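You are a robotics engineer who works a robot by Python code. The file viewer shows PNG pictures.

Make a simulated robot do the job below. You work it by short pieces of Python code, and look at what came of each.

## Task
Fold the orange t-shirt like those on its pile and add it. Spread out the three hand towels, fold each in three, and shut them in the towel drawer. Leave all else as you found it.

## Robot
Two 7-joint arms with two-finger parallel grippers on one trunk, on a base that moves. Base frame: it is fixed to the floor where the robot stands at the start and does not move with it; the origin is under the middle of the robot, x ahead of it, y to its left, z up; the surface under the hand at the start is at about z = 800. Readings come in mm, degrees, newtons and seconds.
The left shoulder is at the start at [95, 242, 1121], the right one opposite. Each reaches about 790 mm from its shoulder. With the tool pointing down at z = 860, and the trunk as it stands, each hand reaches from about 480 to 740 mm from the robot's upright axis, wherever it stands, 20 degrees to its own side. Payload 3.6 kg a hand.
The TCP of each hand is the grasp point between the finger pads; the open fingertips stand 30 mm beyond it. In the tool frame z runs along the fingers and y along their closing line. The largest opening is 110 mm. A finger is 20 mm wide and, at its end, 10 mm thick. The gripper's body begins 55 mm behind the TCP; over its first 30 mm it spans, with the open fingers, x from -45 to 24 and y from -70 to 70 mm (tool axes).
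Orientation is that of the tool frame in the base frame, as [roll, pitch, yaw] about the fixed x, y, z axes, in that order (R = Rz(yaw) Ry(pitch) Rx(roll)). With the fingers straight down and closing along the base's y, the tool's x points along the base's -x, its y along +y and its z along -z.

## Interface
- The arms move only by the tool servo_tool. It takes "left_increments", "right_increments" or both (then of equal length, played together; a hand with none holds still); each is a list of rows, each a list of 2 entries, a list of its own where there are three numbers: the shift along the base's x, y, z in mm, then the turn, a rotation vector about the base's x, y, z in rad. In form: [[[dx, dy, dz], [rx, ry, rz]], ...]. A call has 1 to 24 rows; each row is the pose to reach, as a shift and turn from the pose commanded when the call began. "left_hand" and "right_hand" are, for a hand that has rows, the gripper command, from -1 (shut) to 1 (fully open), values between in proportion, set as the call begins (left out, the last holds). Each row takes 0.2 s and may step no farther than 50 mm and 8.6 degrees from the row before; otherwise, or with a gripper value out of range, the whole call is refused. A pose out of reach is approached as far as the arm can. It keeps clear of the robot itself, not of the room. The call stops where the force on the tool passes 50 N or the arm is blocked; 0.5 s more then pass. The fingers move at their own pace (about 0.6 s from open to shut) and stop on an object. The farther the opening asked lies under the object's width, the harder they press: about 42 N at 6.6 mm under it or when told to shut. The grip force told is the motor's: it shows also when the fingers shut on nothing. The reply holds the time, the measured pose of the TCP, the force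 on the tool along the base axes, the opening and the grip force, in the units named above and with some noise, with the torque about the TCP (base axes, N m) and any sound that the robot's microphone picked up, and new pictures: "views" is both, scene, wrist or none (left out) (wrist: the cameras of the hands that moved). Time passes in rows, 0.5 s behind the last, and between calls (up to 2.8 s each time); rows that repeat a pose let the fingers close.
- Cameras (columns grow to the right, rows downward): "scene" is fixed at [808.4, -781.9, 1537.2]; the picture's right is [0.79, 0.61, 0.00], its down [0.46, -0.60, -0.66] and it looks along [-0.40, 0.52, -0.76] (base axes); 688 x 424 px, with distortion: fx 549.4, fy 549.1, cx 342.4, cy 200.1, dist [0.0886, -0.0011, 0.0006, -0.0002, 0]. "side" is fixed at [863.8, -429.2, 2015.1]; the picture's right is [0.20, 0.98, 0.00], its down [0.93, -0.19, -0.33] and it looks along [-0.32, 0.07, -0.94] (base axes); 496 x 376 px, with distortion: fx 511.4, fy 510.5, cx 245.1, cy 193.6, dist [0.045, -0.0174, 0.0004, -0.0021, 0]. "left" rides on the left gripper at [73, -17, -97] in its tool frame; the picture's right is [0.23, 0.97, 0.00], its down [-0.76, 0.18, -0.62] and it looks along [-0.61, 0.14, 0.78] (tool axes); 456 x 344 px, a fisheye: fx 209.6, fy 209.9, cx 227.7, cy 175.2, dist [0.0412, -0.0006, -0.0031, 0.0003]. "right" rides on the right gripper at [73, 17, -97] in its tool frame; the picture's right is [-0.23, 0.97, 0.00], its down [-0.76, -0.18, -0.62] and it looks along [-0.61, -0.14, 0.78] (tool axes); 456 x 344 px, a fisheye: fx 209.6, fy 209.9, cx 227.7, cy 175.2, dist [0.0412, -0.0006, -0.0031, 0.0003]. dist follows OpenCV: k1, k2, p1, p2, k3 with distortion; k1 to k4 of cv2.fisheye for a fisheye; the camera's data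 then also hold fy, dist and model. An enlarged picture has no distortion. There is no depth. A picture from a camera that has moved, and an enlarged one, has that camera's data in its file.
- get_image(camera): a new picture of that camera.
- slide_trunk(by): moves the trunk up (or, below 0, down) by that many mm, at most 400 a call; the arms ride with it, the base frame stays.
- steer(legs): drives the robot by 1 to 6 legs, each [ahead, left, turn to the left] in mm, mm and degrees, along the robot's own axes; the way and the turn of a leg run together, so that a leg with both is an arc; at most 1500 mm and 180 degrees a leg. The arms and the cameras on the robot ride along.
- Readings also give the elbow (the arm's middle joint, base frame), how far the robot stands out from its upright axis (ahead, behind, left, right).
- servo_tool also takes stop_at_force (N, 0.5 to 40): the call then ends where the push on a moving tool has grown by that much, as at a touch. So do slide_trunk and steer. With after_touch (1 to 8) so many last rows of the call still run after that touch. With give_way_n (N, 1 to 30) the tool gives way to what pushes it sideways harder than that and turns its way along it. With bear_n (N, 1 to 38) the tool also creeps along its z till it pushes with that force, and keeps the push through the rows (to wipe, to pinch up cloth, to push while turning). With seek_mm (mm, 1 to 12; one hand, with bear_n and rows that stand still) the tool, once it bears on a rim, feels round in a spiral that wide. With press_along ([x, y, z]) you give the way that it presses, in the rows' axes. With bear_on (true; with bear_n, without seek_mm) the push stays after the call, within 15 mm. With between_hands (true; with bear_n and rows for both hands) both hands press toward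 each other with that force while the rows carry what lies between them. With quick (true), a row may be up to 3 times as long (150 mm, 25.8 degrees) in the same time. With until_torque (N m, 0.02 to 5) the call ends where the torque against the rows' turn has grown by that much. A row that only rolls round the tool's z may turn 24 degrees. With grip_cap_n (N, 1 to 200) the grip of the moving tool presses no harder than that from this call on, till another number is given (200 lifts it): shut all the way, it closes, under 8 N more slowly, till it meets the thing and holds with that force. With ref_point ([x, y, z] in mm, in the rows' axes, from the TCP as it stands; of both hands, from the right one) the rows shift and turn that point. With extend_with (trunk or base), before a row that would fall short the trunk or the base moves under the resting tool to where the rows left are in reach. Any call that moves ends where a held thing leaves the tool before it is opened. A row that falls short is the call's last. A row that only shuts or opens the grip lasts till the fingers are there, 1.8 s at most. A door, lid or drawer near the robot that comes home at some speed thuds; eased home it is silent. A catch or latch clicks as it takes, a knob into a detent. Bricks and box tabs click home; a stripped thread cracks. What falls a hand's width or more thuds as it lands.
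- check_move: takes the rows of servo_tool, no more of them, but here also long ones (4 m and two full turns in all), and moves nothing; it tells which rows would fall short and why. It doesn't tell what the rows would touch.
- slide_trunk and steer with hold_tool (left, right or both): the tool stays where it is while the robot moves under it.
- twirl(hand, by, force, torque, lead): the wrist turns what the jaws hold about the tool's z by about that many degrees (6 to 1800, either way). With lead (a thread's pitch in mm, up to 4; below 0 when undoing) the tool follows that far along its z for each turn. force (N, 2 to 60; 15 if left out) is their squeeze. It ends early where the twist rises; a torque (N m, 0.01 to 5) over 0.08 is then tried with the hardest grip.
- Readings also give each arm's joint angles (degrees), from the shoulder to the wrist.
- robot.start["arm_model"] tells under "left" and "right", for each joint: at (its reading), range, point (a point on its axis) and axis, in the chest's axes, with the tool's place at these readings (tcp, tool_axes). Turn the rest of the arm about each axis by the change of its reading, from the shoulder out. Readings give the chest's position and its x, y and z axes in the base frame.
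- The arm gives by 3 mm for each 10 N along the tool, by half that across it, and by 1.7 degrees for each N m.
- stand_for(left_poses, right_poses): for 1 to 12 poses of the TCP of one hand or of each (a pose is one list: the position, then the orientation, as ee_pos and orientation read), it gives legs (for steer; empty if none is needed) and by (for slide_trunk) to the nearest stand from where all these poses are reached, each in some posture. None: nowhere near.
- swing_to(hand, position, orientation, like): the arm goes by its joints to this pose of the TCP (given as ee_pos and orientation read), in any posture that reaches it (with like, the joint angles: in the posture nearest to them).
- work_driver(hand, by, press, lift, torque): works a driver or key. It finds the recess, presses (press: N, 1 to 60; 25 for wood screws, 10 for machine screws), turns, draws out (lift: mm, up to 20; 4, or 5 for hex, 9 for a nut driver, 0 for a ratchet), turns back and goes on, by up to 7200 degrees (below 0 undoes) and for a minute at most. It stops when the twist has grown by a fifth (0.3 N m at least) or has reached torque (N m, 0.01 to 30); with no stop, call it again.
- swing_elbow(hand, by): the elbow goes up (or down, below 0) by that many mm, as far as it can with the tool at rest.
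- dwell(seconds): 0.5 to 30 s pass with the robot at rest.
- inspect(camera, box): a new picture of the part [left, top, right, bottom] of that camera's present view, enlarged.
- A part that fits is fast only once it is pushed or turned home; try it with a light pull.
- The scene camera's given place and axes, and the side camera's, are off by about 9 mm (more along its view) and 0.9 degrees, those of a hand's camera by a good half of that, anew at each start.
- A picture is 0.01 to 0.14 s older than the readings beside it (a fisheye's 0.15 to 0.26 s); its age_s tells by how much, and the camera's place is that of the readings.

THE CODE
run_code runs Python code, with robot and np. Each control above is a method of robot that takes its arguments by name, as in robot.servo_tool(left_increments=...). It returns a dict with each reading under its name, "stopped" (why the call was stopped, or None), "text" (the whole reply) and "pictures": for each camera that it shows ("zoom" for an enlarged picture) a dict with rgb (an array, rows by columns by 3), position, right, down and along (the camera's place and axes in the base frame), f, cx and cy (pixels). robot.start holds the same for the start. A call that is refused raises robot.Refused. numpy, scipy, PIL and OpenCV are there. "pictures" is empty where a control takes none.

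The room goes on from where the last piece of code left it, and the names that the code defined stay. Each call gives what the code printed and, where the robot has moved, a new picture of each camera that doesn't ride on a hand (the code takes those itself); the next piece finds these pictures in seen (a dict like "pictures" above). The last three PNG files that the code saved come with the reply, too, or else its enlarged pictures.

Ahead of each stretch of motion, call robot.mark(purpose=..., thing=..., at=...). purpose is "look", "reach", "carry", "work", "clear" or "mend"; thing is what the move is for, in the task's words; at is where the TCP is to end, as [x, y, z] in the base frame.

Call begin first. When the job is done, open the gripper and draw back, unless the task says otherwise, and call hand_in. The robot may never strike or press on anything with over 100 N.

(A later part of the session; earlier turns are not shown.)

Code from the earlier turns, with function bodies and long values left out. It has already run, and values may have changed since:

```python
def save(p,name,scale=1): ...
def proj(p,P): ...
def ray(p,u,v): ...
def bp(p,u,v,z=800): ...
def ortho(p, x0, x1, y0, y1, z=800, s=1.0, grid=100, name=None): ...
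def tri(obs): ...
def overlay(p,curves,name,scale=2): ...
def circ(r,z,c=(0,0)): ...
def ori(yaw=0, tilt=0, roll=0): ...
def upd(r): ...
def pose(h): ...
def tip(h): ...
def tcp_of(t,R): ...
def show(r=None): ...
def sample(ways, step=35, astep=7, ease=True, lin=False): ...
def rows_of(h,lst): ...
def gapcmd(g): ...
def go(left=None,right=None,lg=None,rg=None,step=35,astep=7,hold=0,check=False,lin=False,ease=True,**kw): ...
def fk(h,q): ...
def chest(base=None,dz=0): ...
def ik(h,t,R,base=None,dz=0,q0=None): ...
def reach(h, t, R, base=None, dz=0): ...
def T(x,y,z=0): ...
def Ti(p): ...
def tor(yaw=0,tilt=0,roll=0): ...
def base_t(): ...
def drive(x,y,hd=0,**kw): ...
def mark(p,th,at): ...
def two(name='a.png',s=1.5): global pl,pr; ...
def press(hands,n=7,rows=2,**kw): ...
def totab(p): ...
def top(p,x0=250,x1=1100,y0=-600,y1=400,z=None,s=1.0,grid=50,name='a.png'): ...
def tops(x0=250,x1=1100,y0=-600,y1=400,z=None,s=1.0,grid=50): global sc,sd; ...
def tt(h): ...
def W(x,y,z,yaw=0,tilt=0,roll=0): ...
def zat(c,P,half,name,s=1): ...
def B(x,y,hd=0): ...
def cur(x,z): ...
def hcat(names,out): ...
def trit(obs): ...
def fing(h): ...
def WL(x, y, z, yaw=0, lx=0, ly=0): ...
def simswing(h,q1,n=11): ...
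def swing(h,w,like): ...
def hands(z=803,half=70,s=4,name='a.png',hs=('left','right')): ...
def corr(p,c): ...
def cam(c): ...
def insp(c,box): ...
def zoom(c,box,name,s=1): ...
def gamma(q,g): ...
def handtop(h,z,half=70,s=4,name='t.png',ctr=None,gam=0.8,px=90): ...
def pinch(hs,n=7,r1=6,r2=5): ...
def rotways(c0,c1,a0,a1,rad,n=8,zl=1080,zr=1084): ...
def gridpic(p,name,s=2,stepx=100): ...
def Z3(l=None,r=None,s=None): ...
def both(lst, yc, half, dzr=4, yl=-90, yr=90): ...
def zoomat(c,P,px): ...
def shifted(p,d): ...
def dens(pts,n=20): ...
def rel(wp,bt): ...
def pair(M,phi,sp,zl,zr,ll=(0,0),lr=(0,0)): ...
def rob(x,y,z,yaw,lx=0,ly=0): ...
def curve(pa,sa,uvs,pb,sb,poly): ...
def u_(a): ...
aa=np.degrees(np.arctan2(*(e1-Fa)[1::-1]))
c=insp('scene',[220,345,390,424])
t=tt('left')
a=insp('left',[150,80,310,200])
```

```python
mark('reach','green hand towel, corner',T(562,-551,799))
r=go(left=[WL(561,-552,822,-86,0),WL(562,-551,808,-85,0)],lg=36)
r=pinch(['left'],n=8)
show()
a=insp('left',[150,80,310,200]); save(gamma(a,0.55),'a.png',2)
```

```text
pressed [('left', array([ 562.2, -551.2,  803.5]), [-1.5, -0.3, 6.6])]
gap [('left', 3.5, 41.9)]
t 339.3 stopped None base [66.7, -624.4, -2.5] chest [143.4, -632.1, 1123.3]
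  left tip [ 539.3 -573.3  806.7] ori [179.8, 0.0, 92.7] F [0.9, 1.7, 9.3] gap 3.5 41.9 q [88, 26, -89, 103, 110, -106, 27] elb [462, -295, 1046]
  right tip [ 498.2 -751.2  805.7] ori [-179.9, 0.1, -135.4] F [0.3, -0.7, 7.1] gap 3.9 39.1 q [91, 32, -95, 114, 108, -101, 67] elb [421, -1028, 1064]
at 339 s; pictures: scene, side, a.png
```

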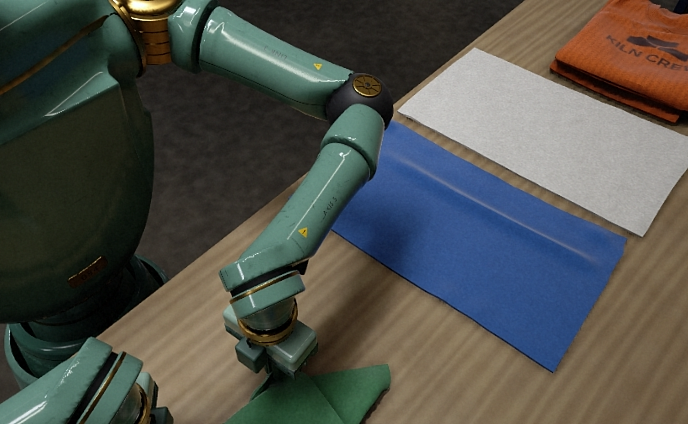

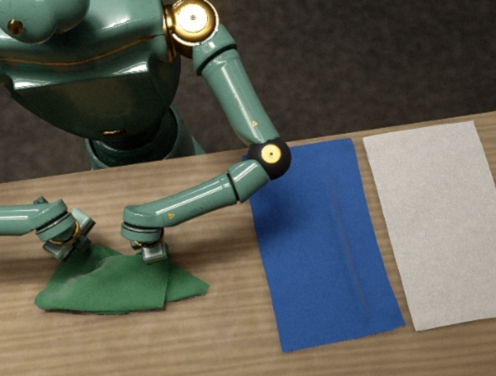

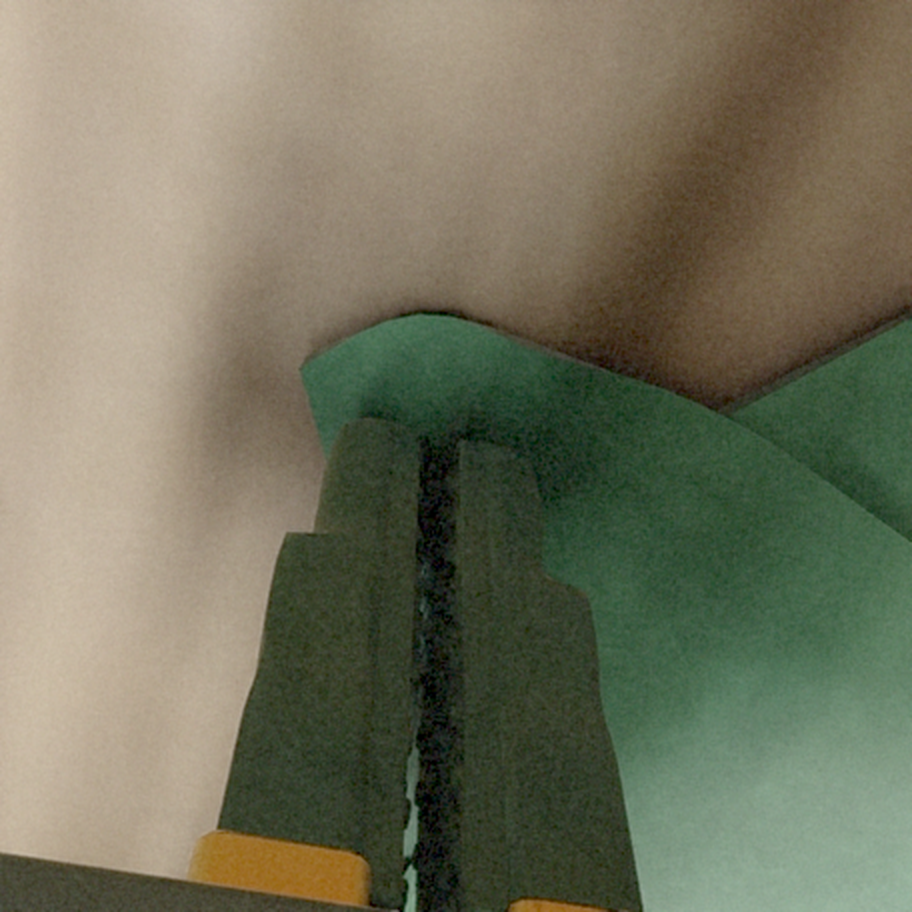

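```python
mark('work','green hand towel, lift to hang',T(560,-535,900))
r=go(left=[WL(562,-548,840,-86,0),WL(560,-535,900,-88,6)],right=[WL(532,-733,844,aa+8,0),WL(545,-752,904,72,6)],grip_cap_n=200,step=22)
show(); two('a.png')
a=insp('left',[150,80,310,200]); save(gamma(a,0.55),'b.png',1.6)
```

```text
t 341.1 stopped None base [66.7, -624.4, -2.5] chest [144.3, -632.6, 1123.0]
  left tip [ 535.9 -559.1  896.8] ori [174.6, 0.5, 89.5] F [-0.4, -0.8, -0.3] gap 3.2 41.9 q [100, 30, -88, 113, 119, -110, 31] elb [463, -272, 1109]
  right tip [ 512.9 -775.1  901.6] ori [-174.3, 1.6, -110.5] F [-0.9, -0.7, 0.1] gap 3.7 39.2 q [102, 37, -90, 120, 119, -109, 46] elb [411, -1052, 1119]
at 341 s; pictures: scene, side, a.png, b.png
```

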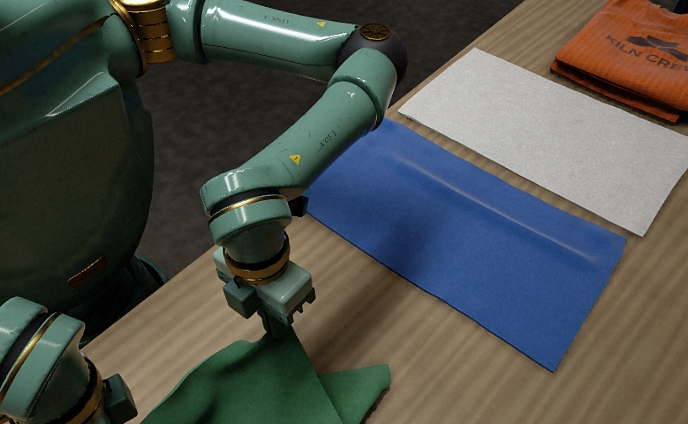

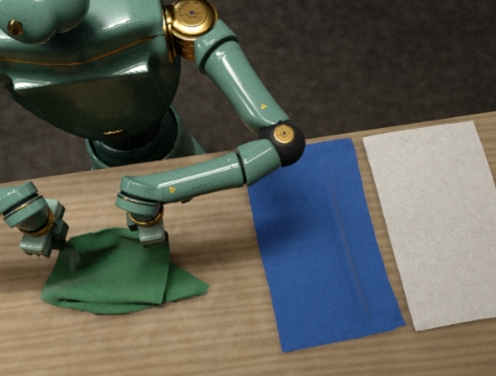

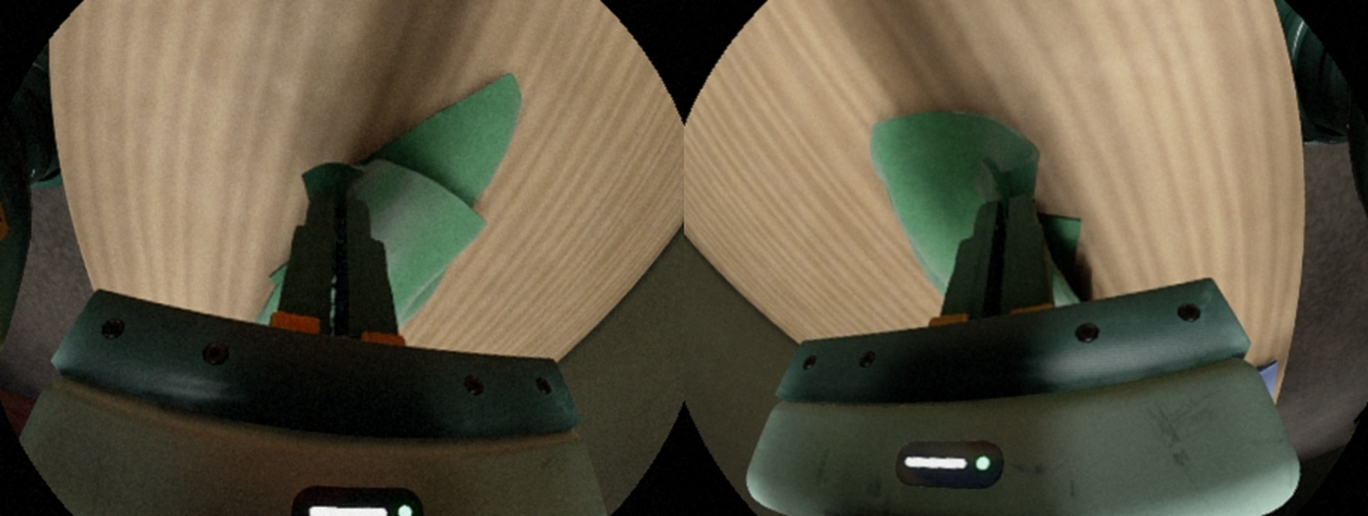

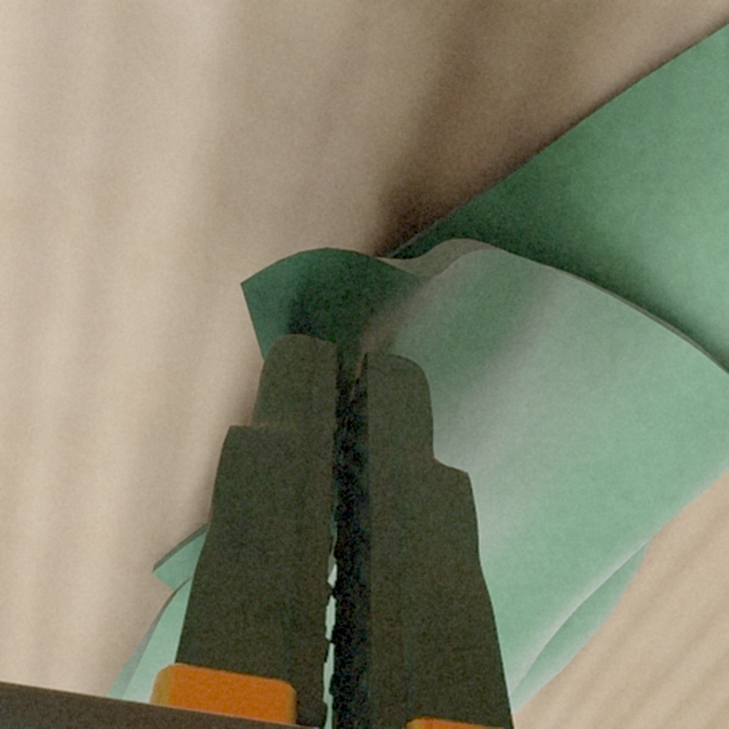

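```python
L=[WL(570,-522,1000,-90,18),WL(580,-510,1150,-90,42),WL(580,-500,1290,-90,58)]
R=[WL(565,-756,1004,85,18),WL(580,-749,1154,90,42),WL(580,-741,1294,90,58)]
r=go(left=L,right=R,check=True,step=32)
if 'every row' in r['text']:
    mark('work','green hand towel, lift to hang',L[-1][0])
    r=go(left=L,right=R,step=32)
    show(); two('a.png')
```

```text
13 rows: every row is in reach
t 344.3 stopped None base [66.7, -624.4, -2.5] chest [143.9, -632.5, 1123.4]
  left tip [ 558.  -525.3 1290.2] ori [121.6, -0.1, 87.1] F [-0.9, -2.0, 0.0] gap 3.0 42.3 q [142, 34, -72, 116, 125, -128, 33] elb [384, -247, 1300]
  right tip [ 547.3 -764.5 1294.1] ori [-122.3, -0.1, -92.0] F [-1.0, -0.9, -0.4] gap 3.5 37.4 q [143, 32, -73, 114, 126, -128, 34] elb [352, -1027, 1307]
at 344 s; pictures: scene, side, a.png
```

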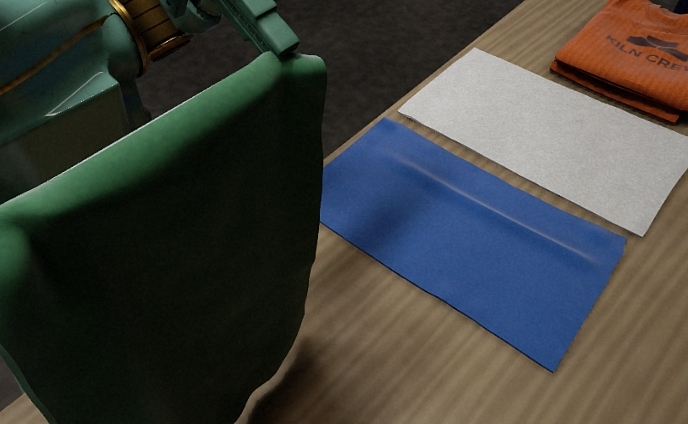

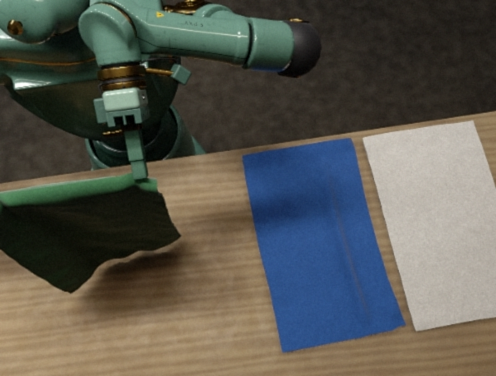

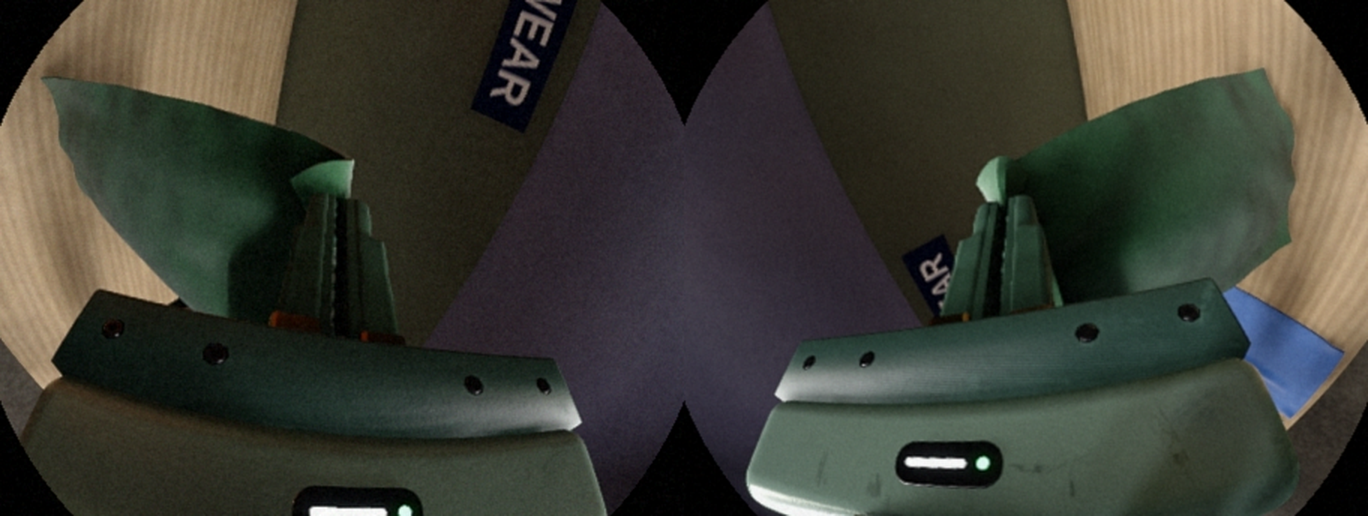

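```python
mark('carry','green hand towel',T(900,-385,1290))
drive(93,-508,0)
yc=-508
out=both([(750,1295,62),(905,1292,66)],yc,120.5)
layg=both([(885,1262,62),(812,1198,52),(703,1113,38),(603,1013,22),(515,898,8),(465,820,0)],yc,121.5)
r=go(left=out['left']+layg['left'],right=out['right']+layg['right'],check=True,step=50,astep=8)
if 'every row' in r['text']:
    r=go(**out,step=30)
    show()
```

```text
drive -> [ 9.800e+01 -5.121e+02 -1.000e-01] None
20 rows: every row is in reach
t 350.1 stopped None base [76.0, -515.9, -2.6] chest [149.4, -517.3, 1123.0]
  left tip [ 886.9 -425.6 1292.1] ori [114.3, -0.1, 87.4] F [-1.2, -0.8, 0.4] gap 3.0 42.1 q [122, 4, -63, 36, 66, -76, -37] elb [469, -293, 1235]
  right tip [ 877.7 -665.9 1295.1] ori [-114.1, -0.2, -92.3] F [-1.4, -2.0, 0.1] gap 3.5 37.7 q [122, 2, -63, 33, 66, -75, -39] elb [446, -756, 1240]
at 350 s; pictures: scene, side
```

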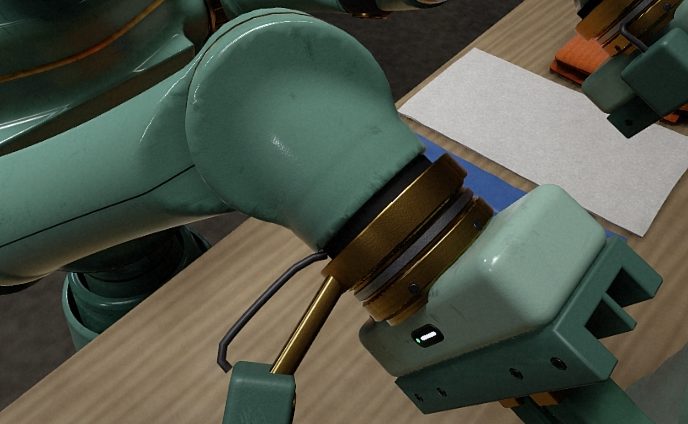

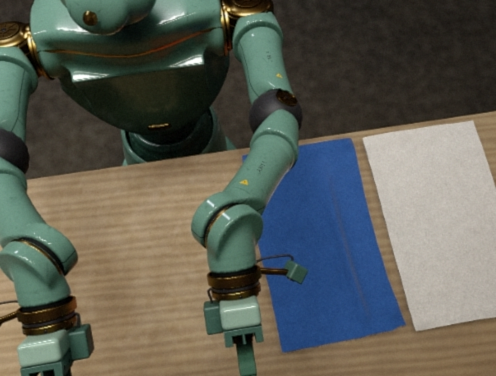

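```python
two('a.png')
mark('work','green hand towel, spread out',layg['left'][-1][0])
r=go(**layg,step=32)
show(); tops(300,1000,-750,-250,802,1.1)
```

```text
t 357.7 stopped None base [76.0, -515.9, -2.6] chest [148.8, -517.2, 1123.8]
  left tip [ 447.7 -406.4  821.5] ori [179.2, -0.1, 87.5] F [-0.7, -3.6, 0.2] gap 3.0 41.4 q [85, 38, -89, 130, 109, -111, 38] elb [438, -117, 1045]
  right tip [ 437.3 -649.1  824.9] ori [-179.5, -0.1, -92.5] F [-0.2, 3.0, 0.5] gap 3.5 37.8 q [86, 37, -89, 130, 110, -112, 38] elb [405, -936, 1047]
at 358 s; pictures: scene, side, a.png, b.png, c.png
```

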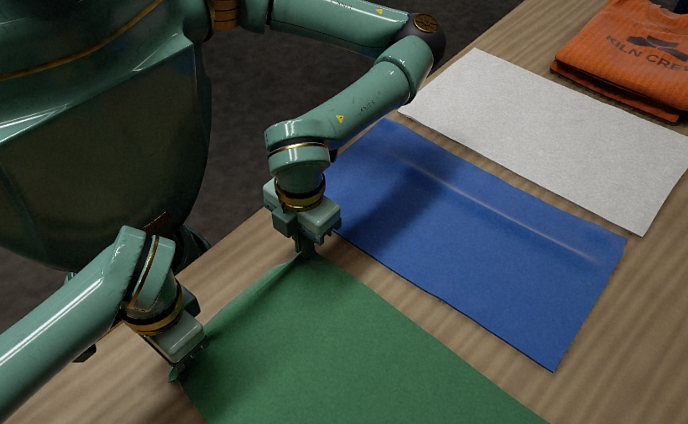

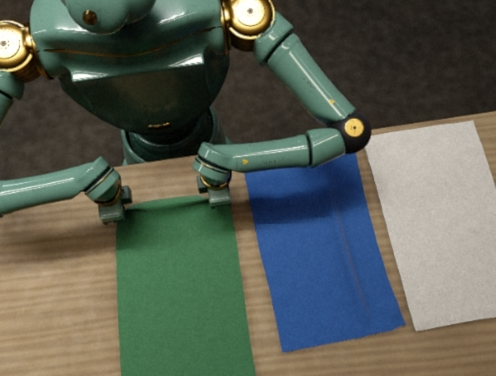

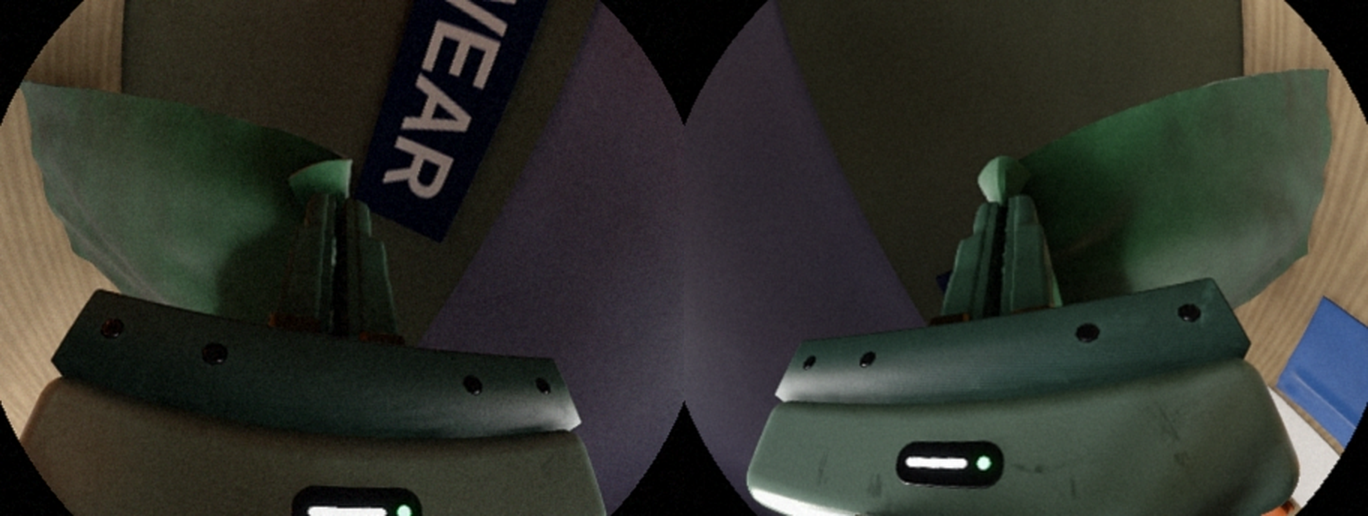

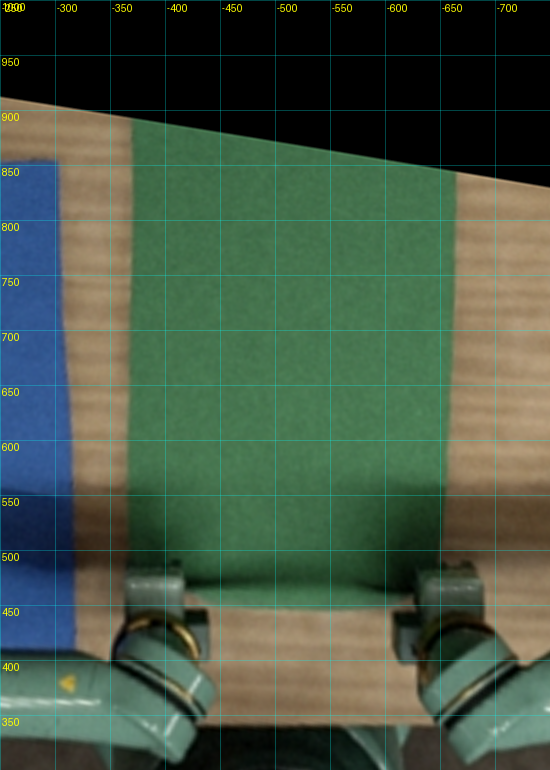

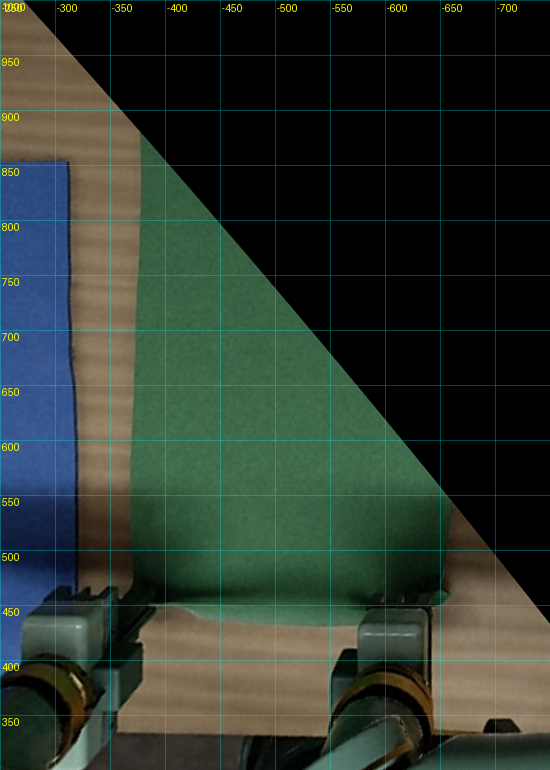

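```python
mark('work','green hand towel, spread out',T(385,-387,812))
drive(20,-512,0)
print(tt('left'),tt('right'))
go(**both([(386,810,0)],yc,121))
mark('clear','green hand towel',T(380,-387,840))
go(**both([(386,810,0)],yc,121),lg=36,rg=36,hold=2)
go(**both([(382,838,0)],yc,122))
show(); tops(300,1000,-750,-250,802,1.1); hands(803)
```

```text
drive -> [ 1.650e+01 -5.135e+02 -1.000e-01] None
[ 385.37549235 -386.044994    820.90296997] [ 385.73702587 -628.74650852  825.00077677]
t 361.8 stopped None base [-5.4, -513.7, -2.6] chest [70.5, -513.5, 1123.8]
  left tip [ 365.  -402.1  837.6] ori [-179.9, 0.2, 87.5] F [-0.5, -0.5, -0.3] gap 36.1 0.1 q [88, 39, -89, 131, 113, -111, 39] elb [361, -112, 1058]
  right tip [ 354.7 -645.3  841.5] ori [179.8, -0.2, -92.3] F [-0.8, -0.3, 0.7] gap 35.4 0.1 q [89, 37, -89, 131, 114, -112, 40] elb [331, -933, 1061]
at 362 s; pictures: scene, side, b.png, c.png, a.png
```

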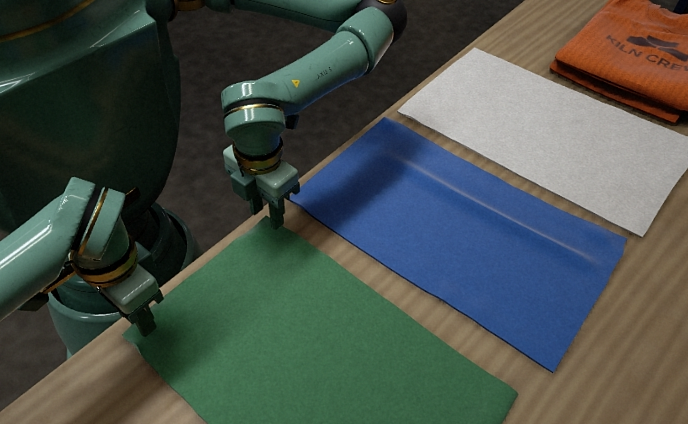

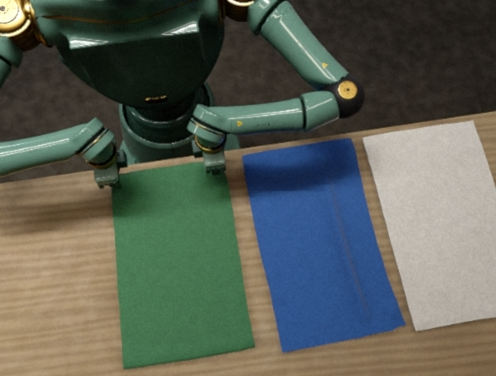

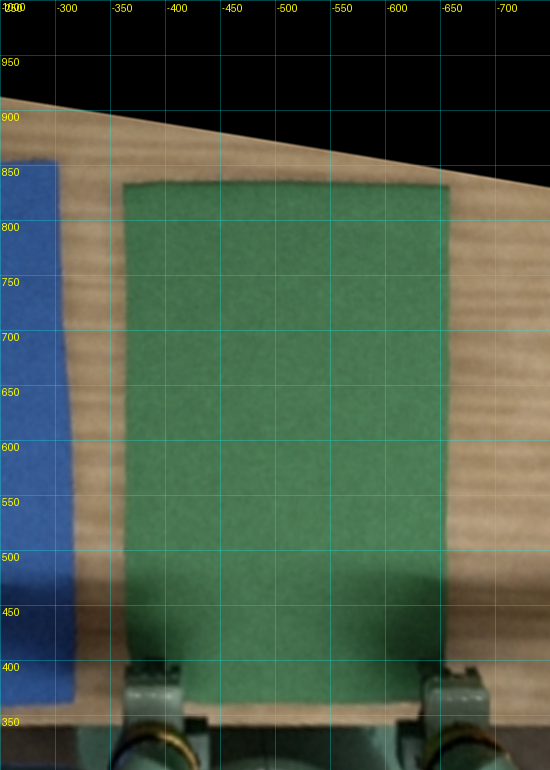

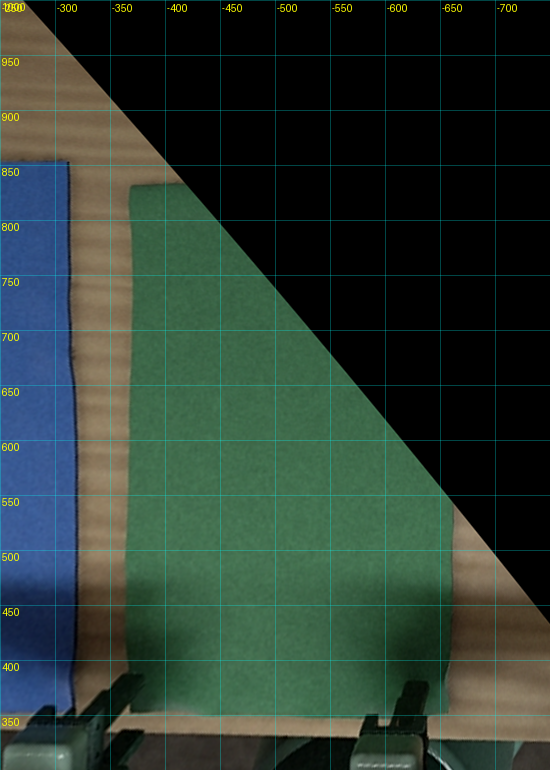

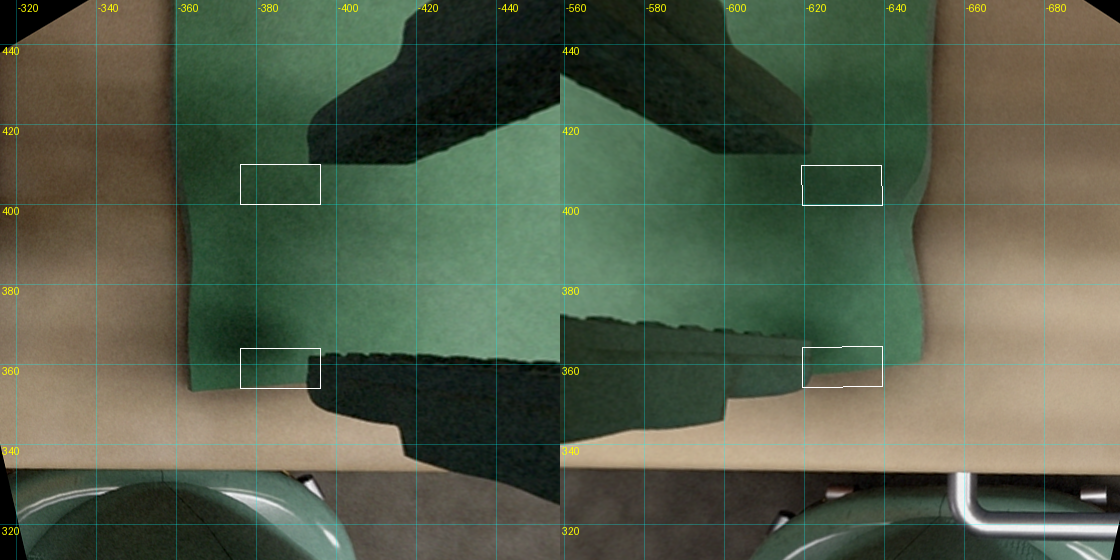

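```python
a=insp('scene',[450,360,560,424]); save(gamma(a,0.55),'a.png',1.6)
b=insp('side',[110,325,270,376]); save(gamma(b,0.7),'b.png',2.4)
two('c.png')
```

```text
at 362 s; pictures: a.png, b.png, c.png
```

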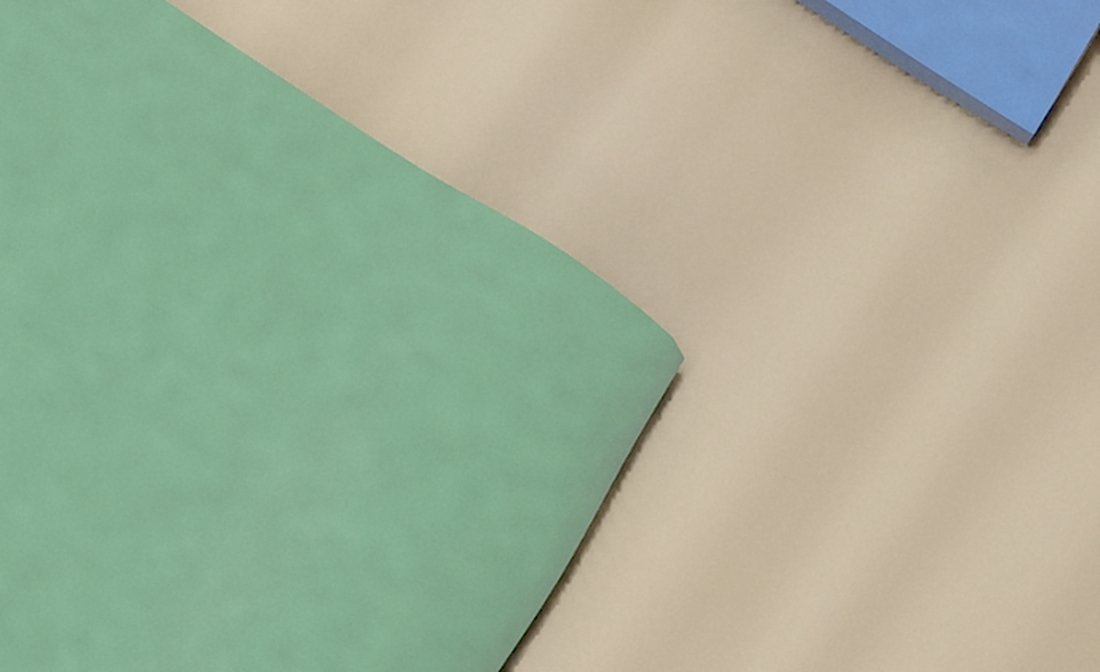

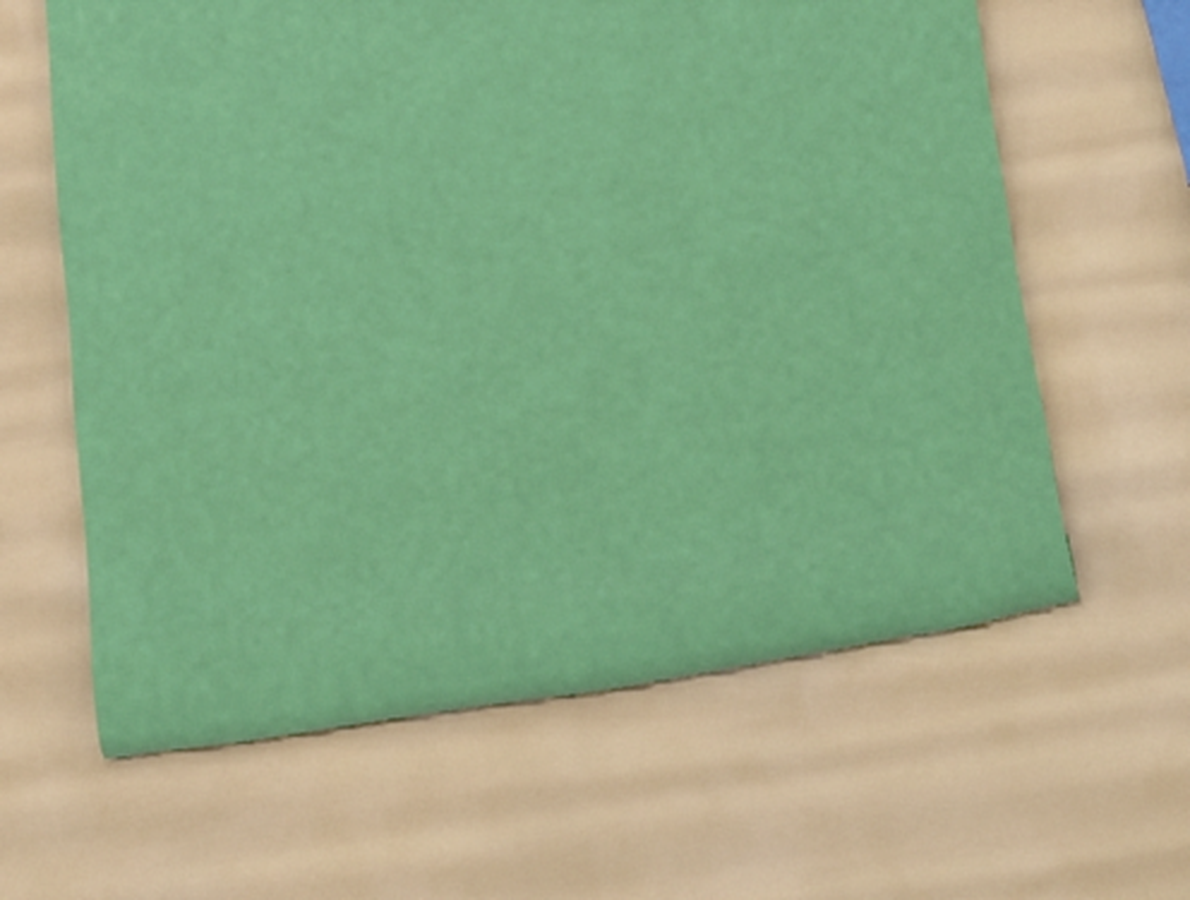

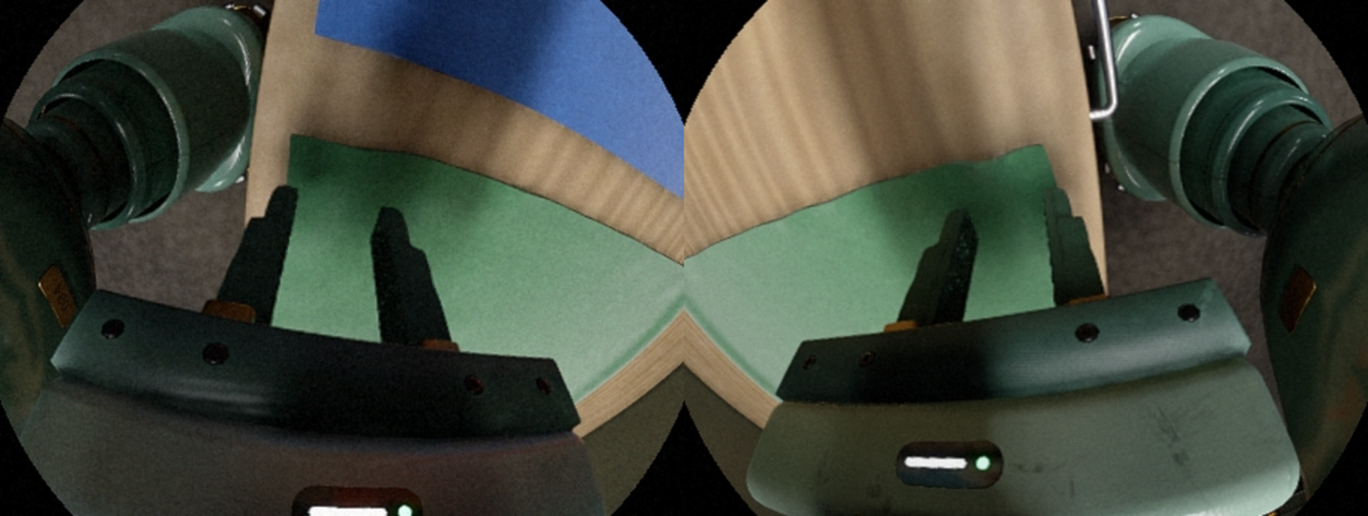

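```python
hp0=cam('right'); hz0=insp('right',[230,0,330,100])
mark('reach','green hand towel, near corners',T(376,-385,799))
go(left=[WL(376,-385,809,-90,0)],right=[WL(379,-627,813,90,0)])
r=pinch(['left','right'])
gl,gr=[float(robot.dwell(seconds=0.5)[k]) for k in ()] or (None,None)
show()
```

```text
pressed [('left', array([ 376.1, -384.6,  801.1]), [-1.4, -0.1, 6.0]), ('right', array([ 378.4, -626.8,  805.8]), [-1.1, -1.5, 4.9])]
gap [('left', 4.8, 11.7), ('right', 0.0, 7.3)]
t 370.0 stopped None base [-5.3, -513.7, -2.6] chest [69.8, -513.3, 1123.6]
  left tip [ 359.1 -401.   801.3] ori [179.7, 0.1, 87.6] F [0.7, -1.7, 6.8] gap 4.8 11.7 q [83, 39, -91, 131, 105, -109, 37] elb [353, -111, 1032]
  right tip [ 351.5 -641.8  805.7] ori [-179.7, 0.2, -92.9] F [-1.0, -0.1, 7.0] gap 0.0 7.3 q [84, 37, -91, 130, 106, -110, 38] elb [324, -931, 1034]
at 370 s; pictures: scene, side, 685_zoom.png
```

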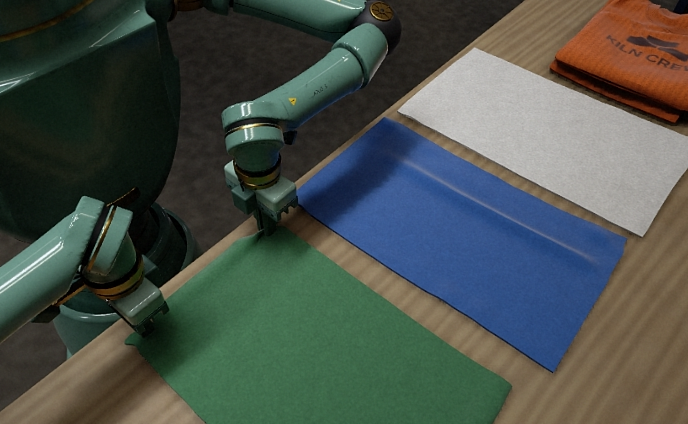

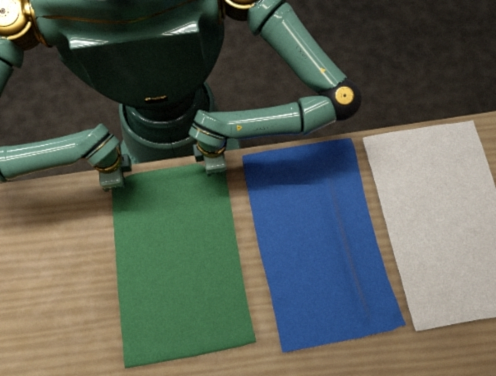

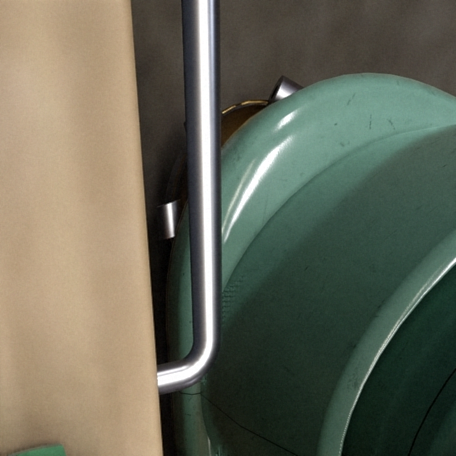

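```python
a=insp('left',[150,80,310,200]); b=insp('right',[150,80,310,200]); save(gamma(a,0.55),'a.png',1.5); save(gamma(b,0.55),'b.png',1.5)
hands(802,half=50,s=5,name='c.png'); hz1=insp('right',[230,0,330,100])
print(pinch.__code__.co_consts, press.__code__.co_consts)
```

```text
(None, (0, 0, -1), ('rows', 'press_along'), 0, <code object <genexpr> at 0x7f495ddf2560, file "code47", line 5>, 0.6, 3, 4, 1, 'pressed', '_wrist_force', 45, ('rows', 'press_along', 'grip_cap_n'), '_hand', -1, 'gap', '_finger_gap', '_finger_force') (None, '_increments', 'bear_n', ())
at 370 s; pictures: a.png, b.png, c.png
```

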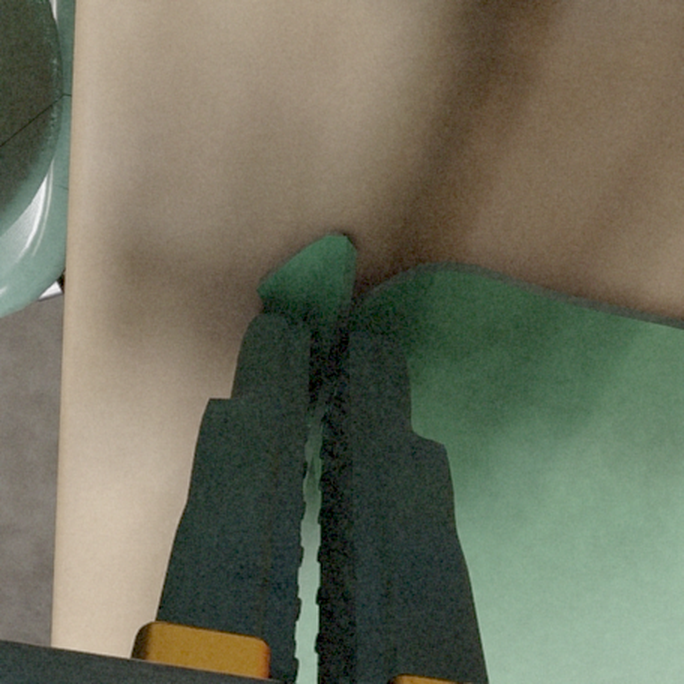

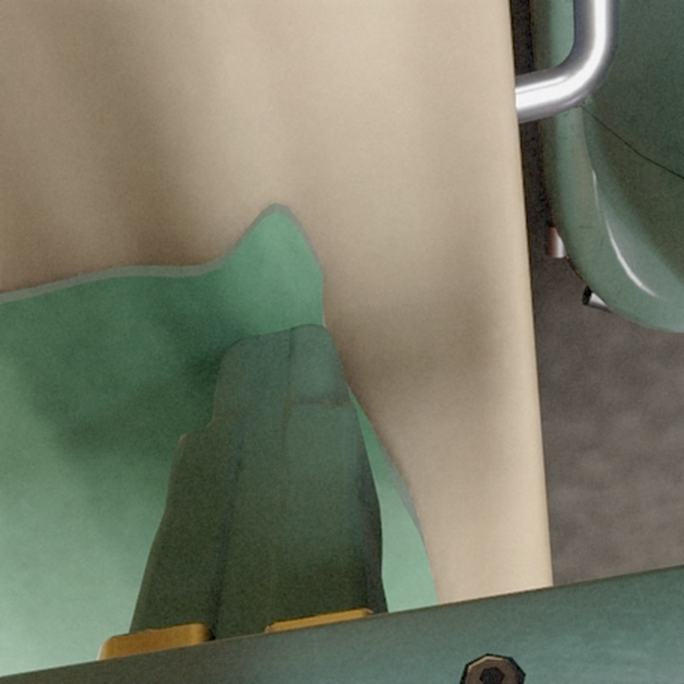

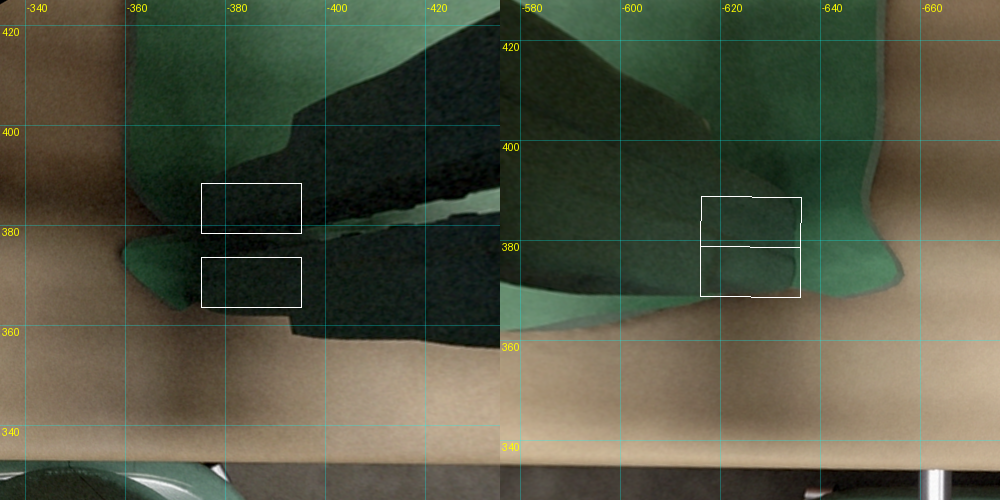

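```python
mark('mend','green hand towel, right near corner',T(376,-627,826))
go(right=[WL(378,-627,816,90,0),WL(376,-627,826,90,0)],rg=40,lin=True)
hands(803,half=50,s=6,hs=('right',))
print(trit([(hz0,207,355),(hz1,*proj(hz1,T(290,-675,700)))]) if False else '')
save(hz0,'b.png',1.5); save(hz1,'c.png',1.5)
```

```text
at 371 s; pictures: scene, side, a.png, b.png, c.png
```

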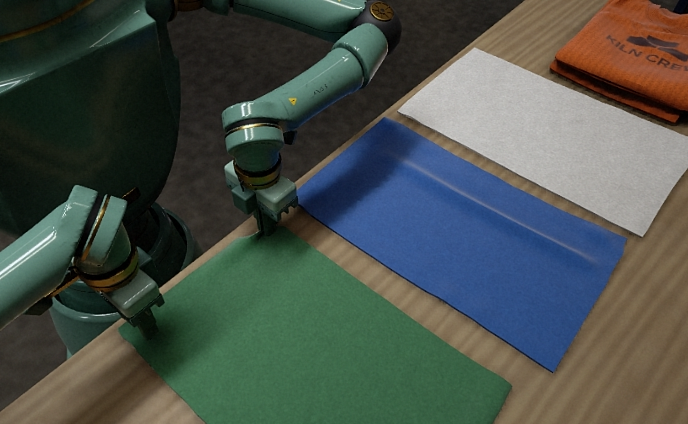

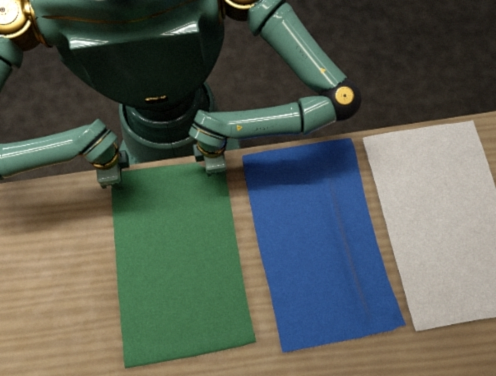

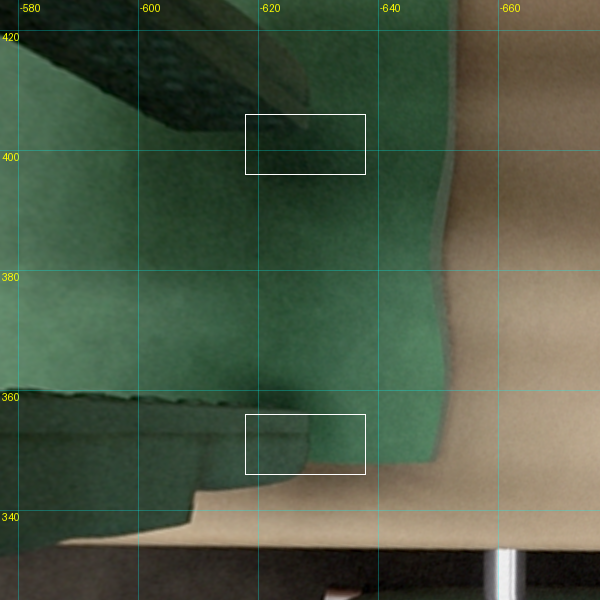

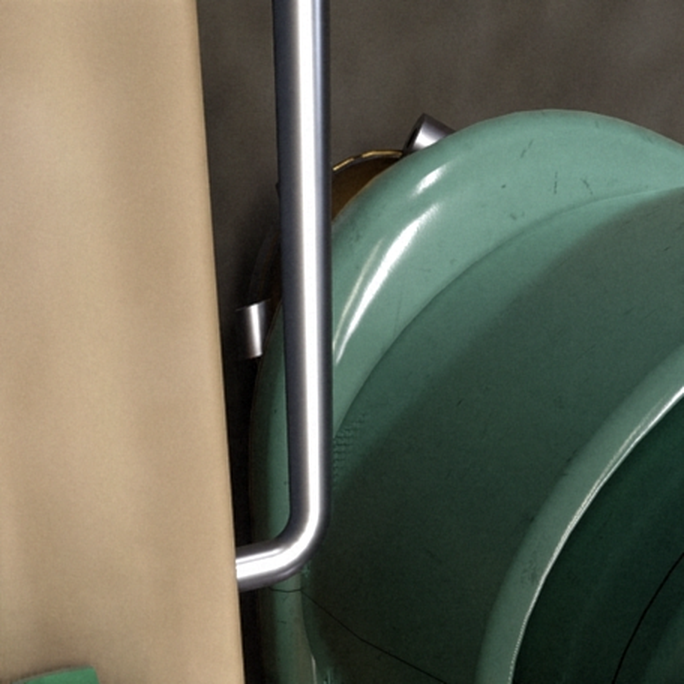

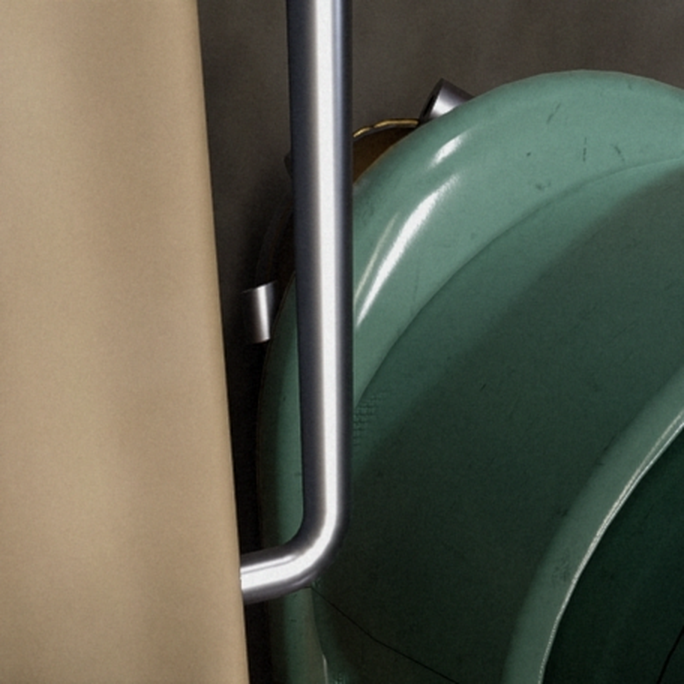

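```python
mark('reach','green hand towel, right near corner',T(366.5,-628,804))
go(right=[WL(366.5,-628,813,90,0)])
r=pinch(['right'],n=8)
show()
b=insp('right',[150,80,310,200]); save(gamma(b,0.55),'b.png',1.5)
```

```text
pressed [('right', array([ 366.8, -628. ,  805.1]), [-0.2, 0.1, 7.1])]
gap [('right', 4.1, 42.9)]
t 375.4 stopped None base [-5.3, -513.7, -2.6] chest [69.9, -513.2, 1123.7]
  left tip [ 359.  -400.7  801.3] ori [179.7, 0.1, 87.6] F [-0.1, -1.4, 6.7] gap 4.8 12.0 q [83, 39, -91, 131, 105, -109, 37] elb [353, -111, 1032]
  right tip [ 339.7 -643.   805.1] ori [-179.7, -0.1, -92.4] F [0.2, 0.5, 7.2] gap 4.1 42.9 q [84, 37, -92, 132, 105, -110, 40] elb [324, -932, 1035]
at 375 s; pictures: scene, side, b.png
```

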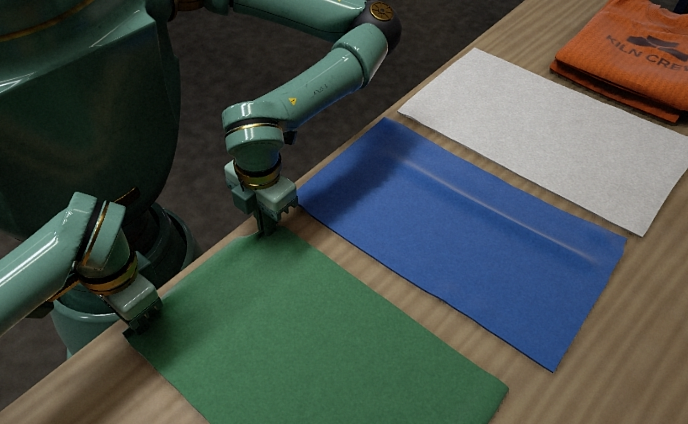

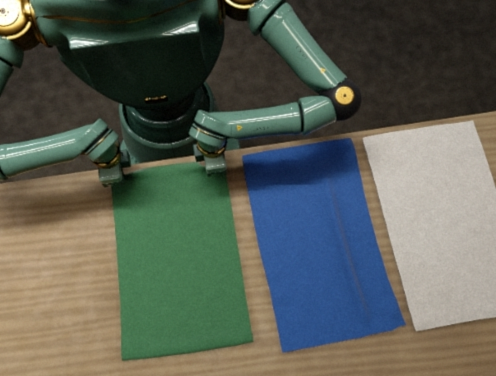

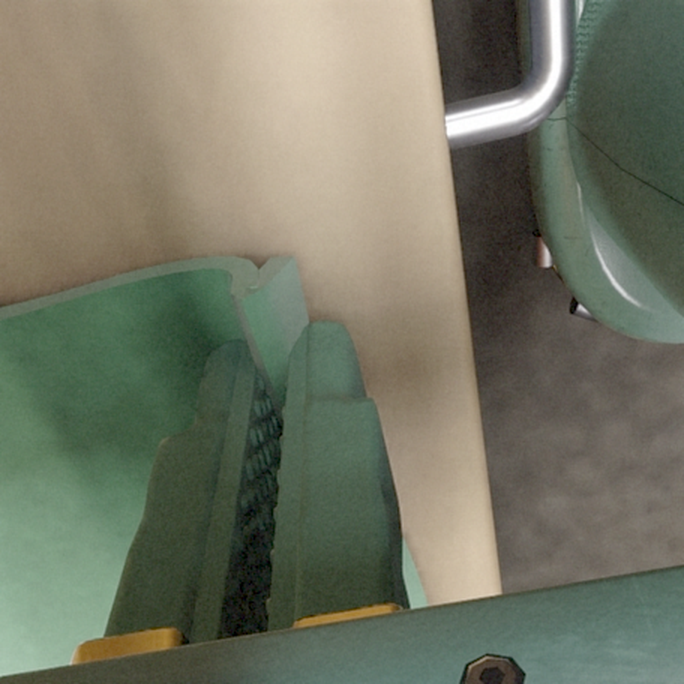

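```python
yc=-506.5
mark('work','green hand towel, fold the near third',T(455,-385,925))
go(**both([(374,850,0),(388,915,0),(455,925,-3)],yc,121.5),grip_cap_n=200,step=25)
show(); tops(300,900,-720,-300,802,1.4)
```

```text
t 377.7 stopped None base [-5.4, -513.7, -2.6] chest [70.2, -513.1, 1124.1]
  left tip [ 438.5 -403.6  922.8] ori [-176.5, -0.2, 87.8] F [-0.3, -0.4, -0.3] gap 4.6 11.1 q [101, 36, -85, 114, 134, -118, 28] elb [376, -126, 1119]
  right tip [ 427.7 -647.3  925.4] ori [176.7, 0.0, -92.5] F [-0.7, -0.1, 0.0] gap 4.1 42.1 q [102, 35, -85, 114, 134, -117, 29] elb [345, -920, 1122]
at 378 s; pictures: scene, side, b.png, c.png
```

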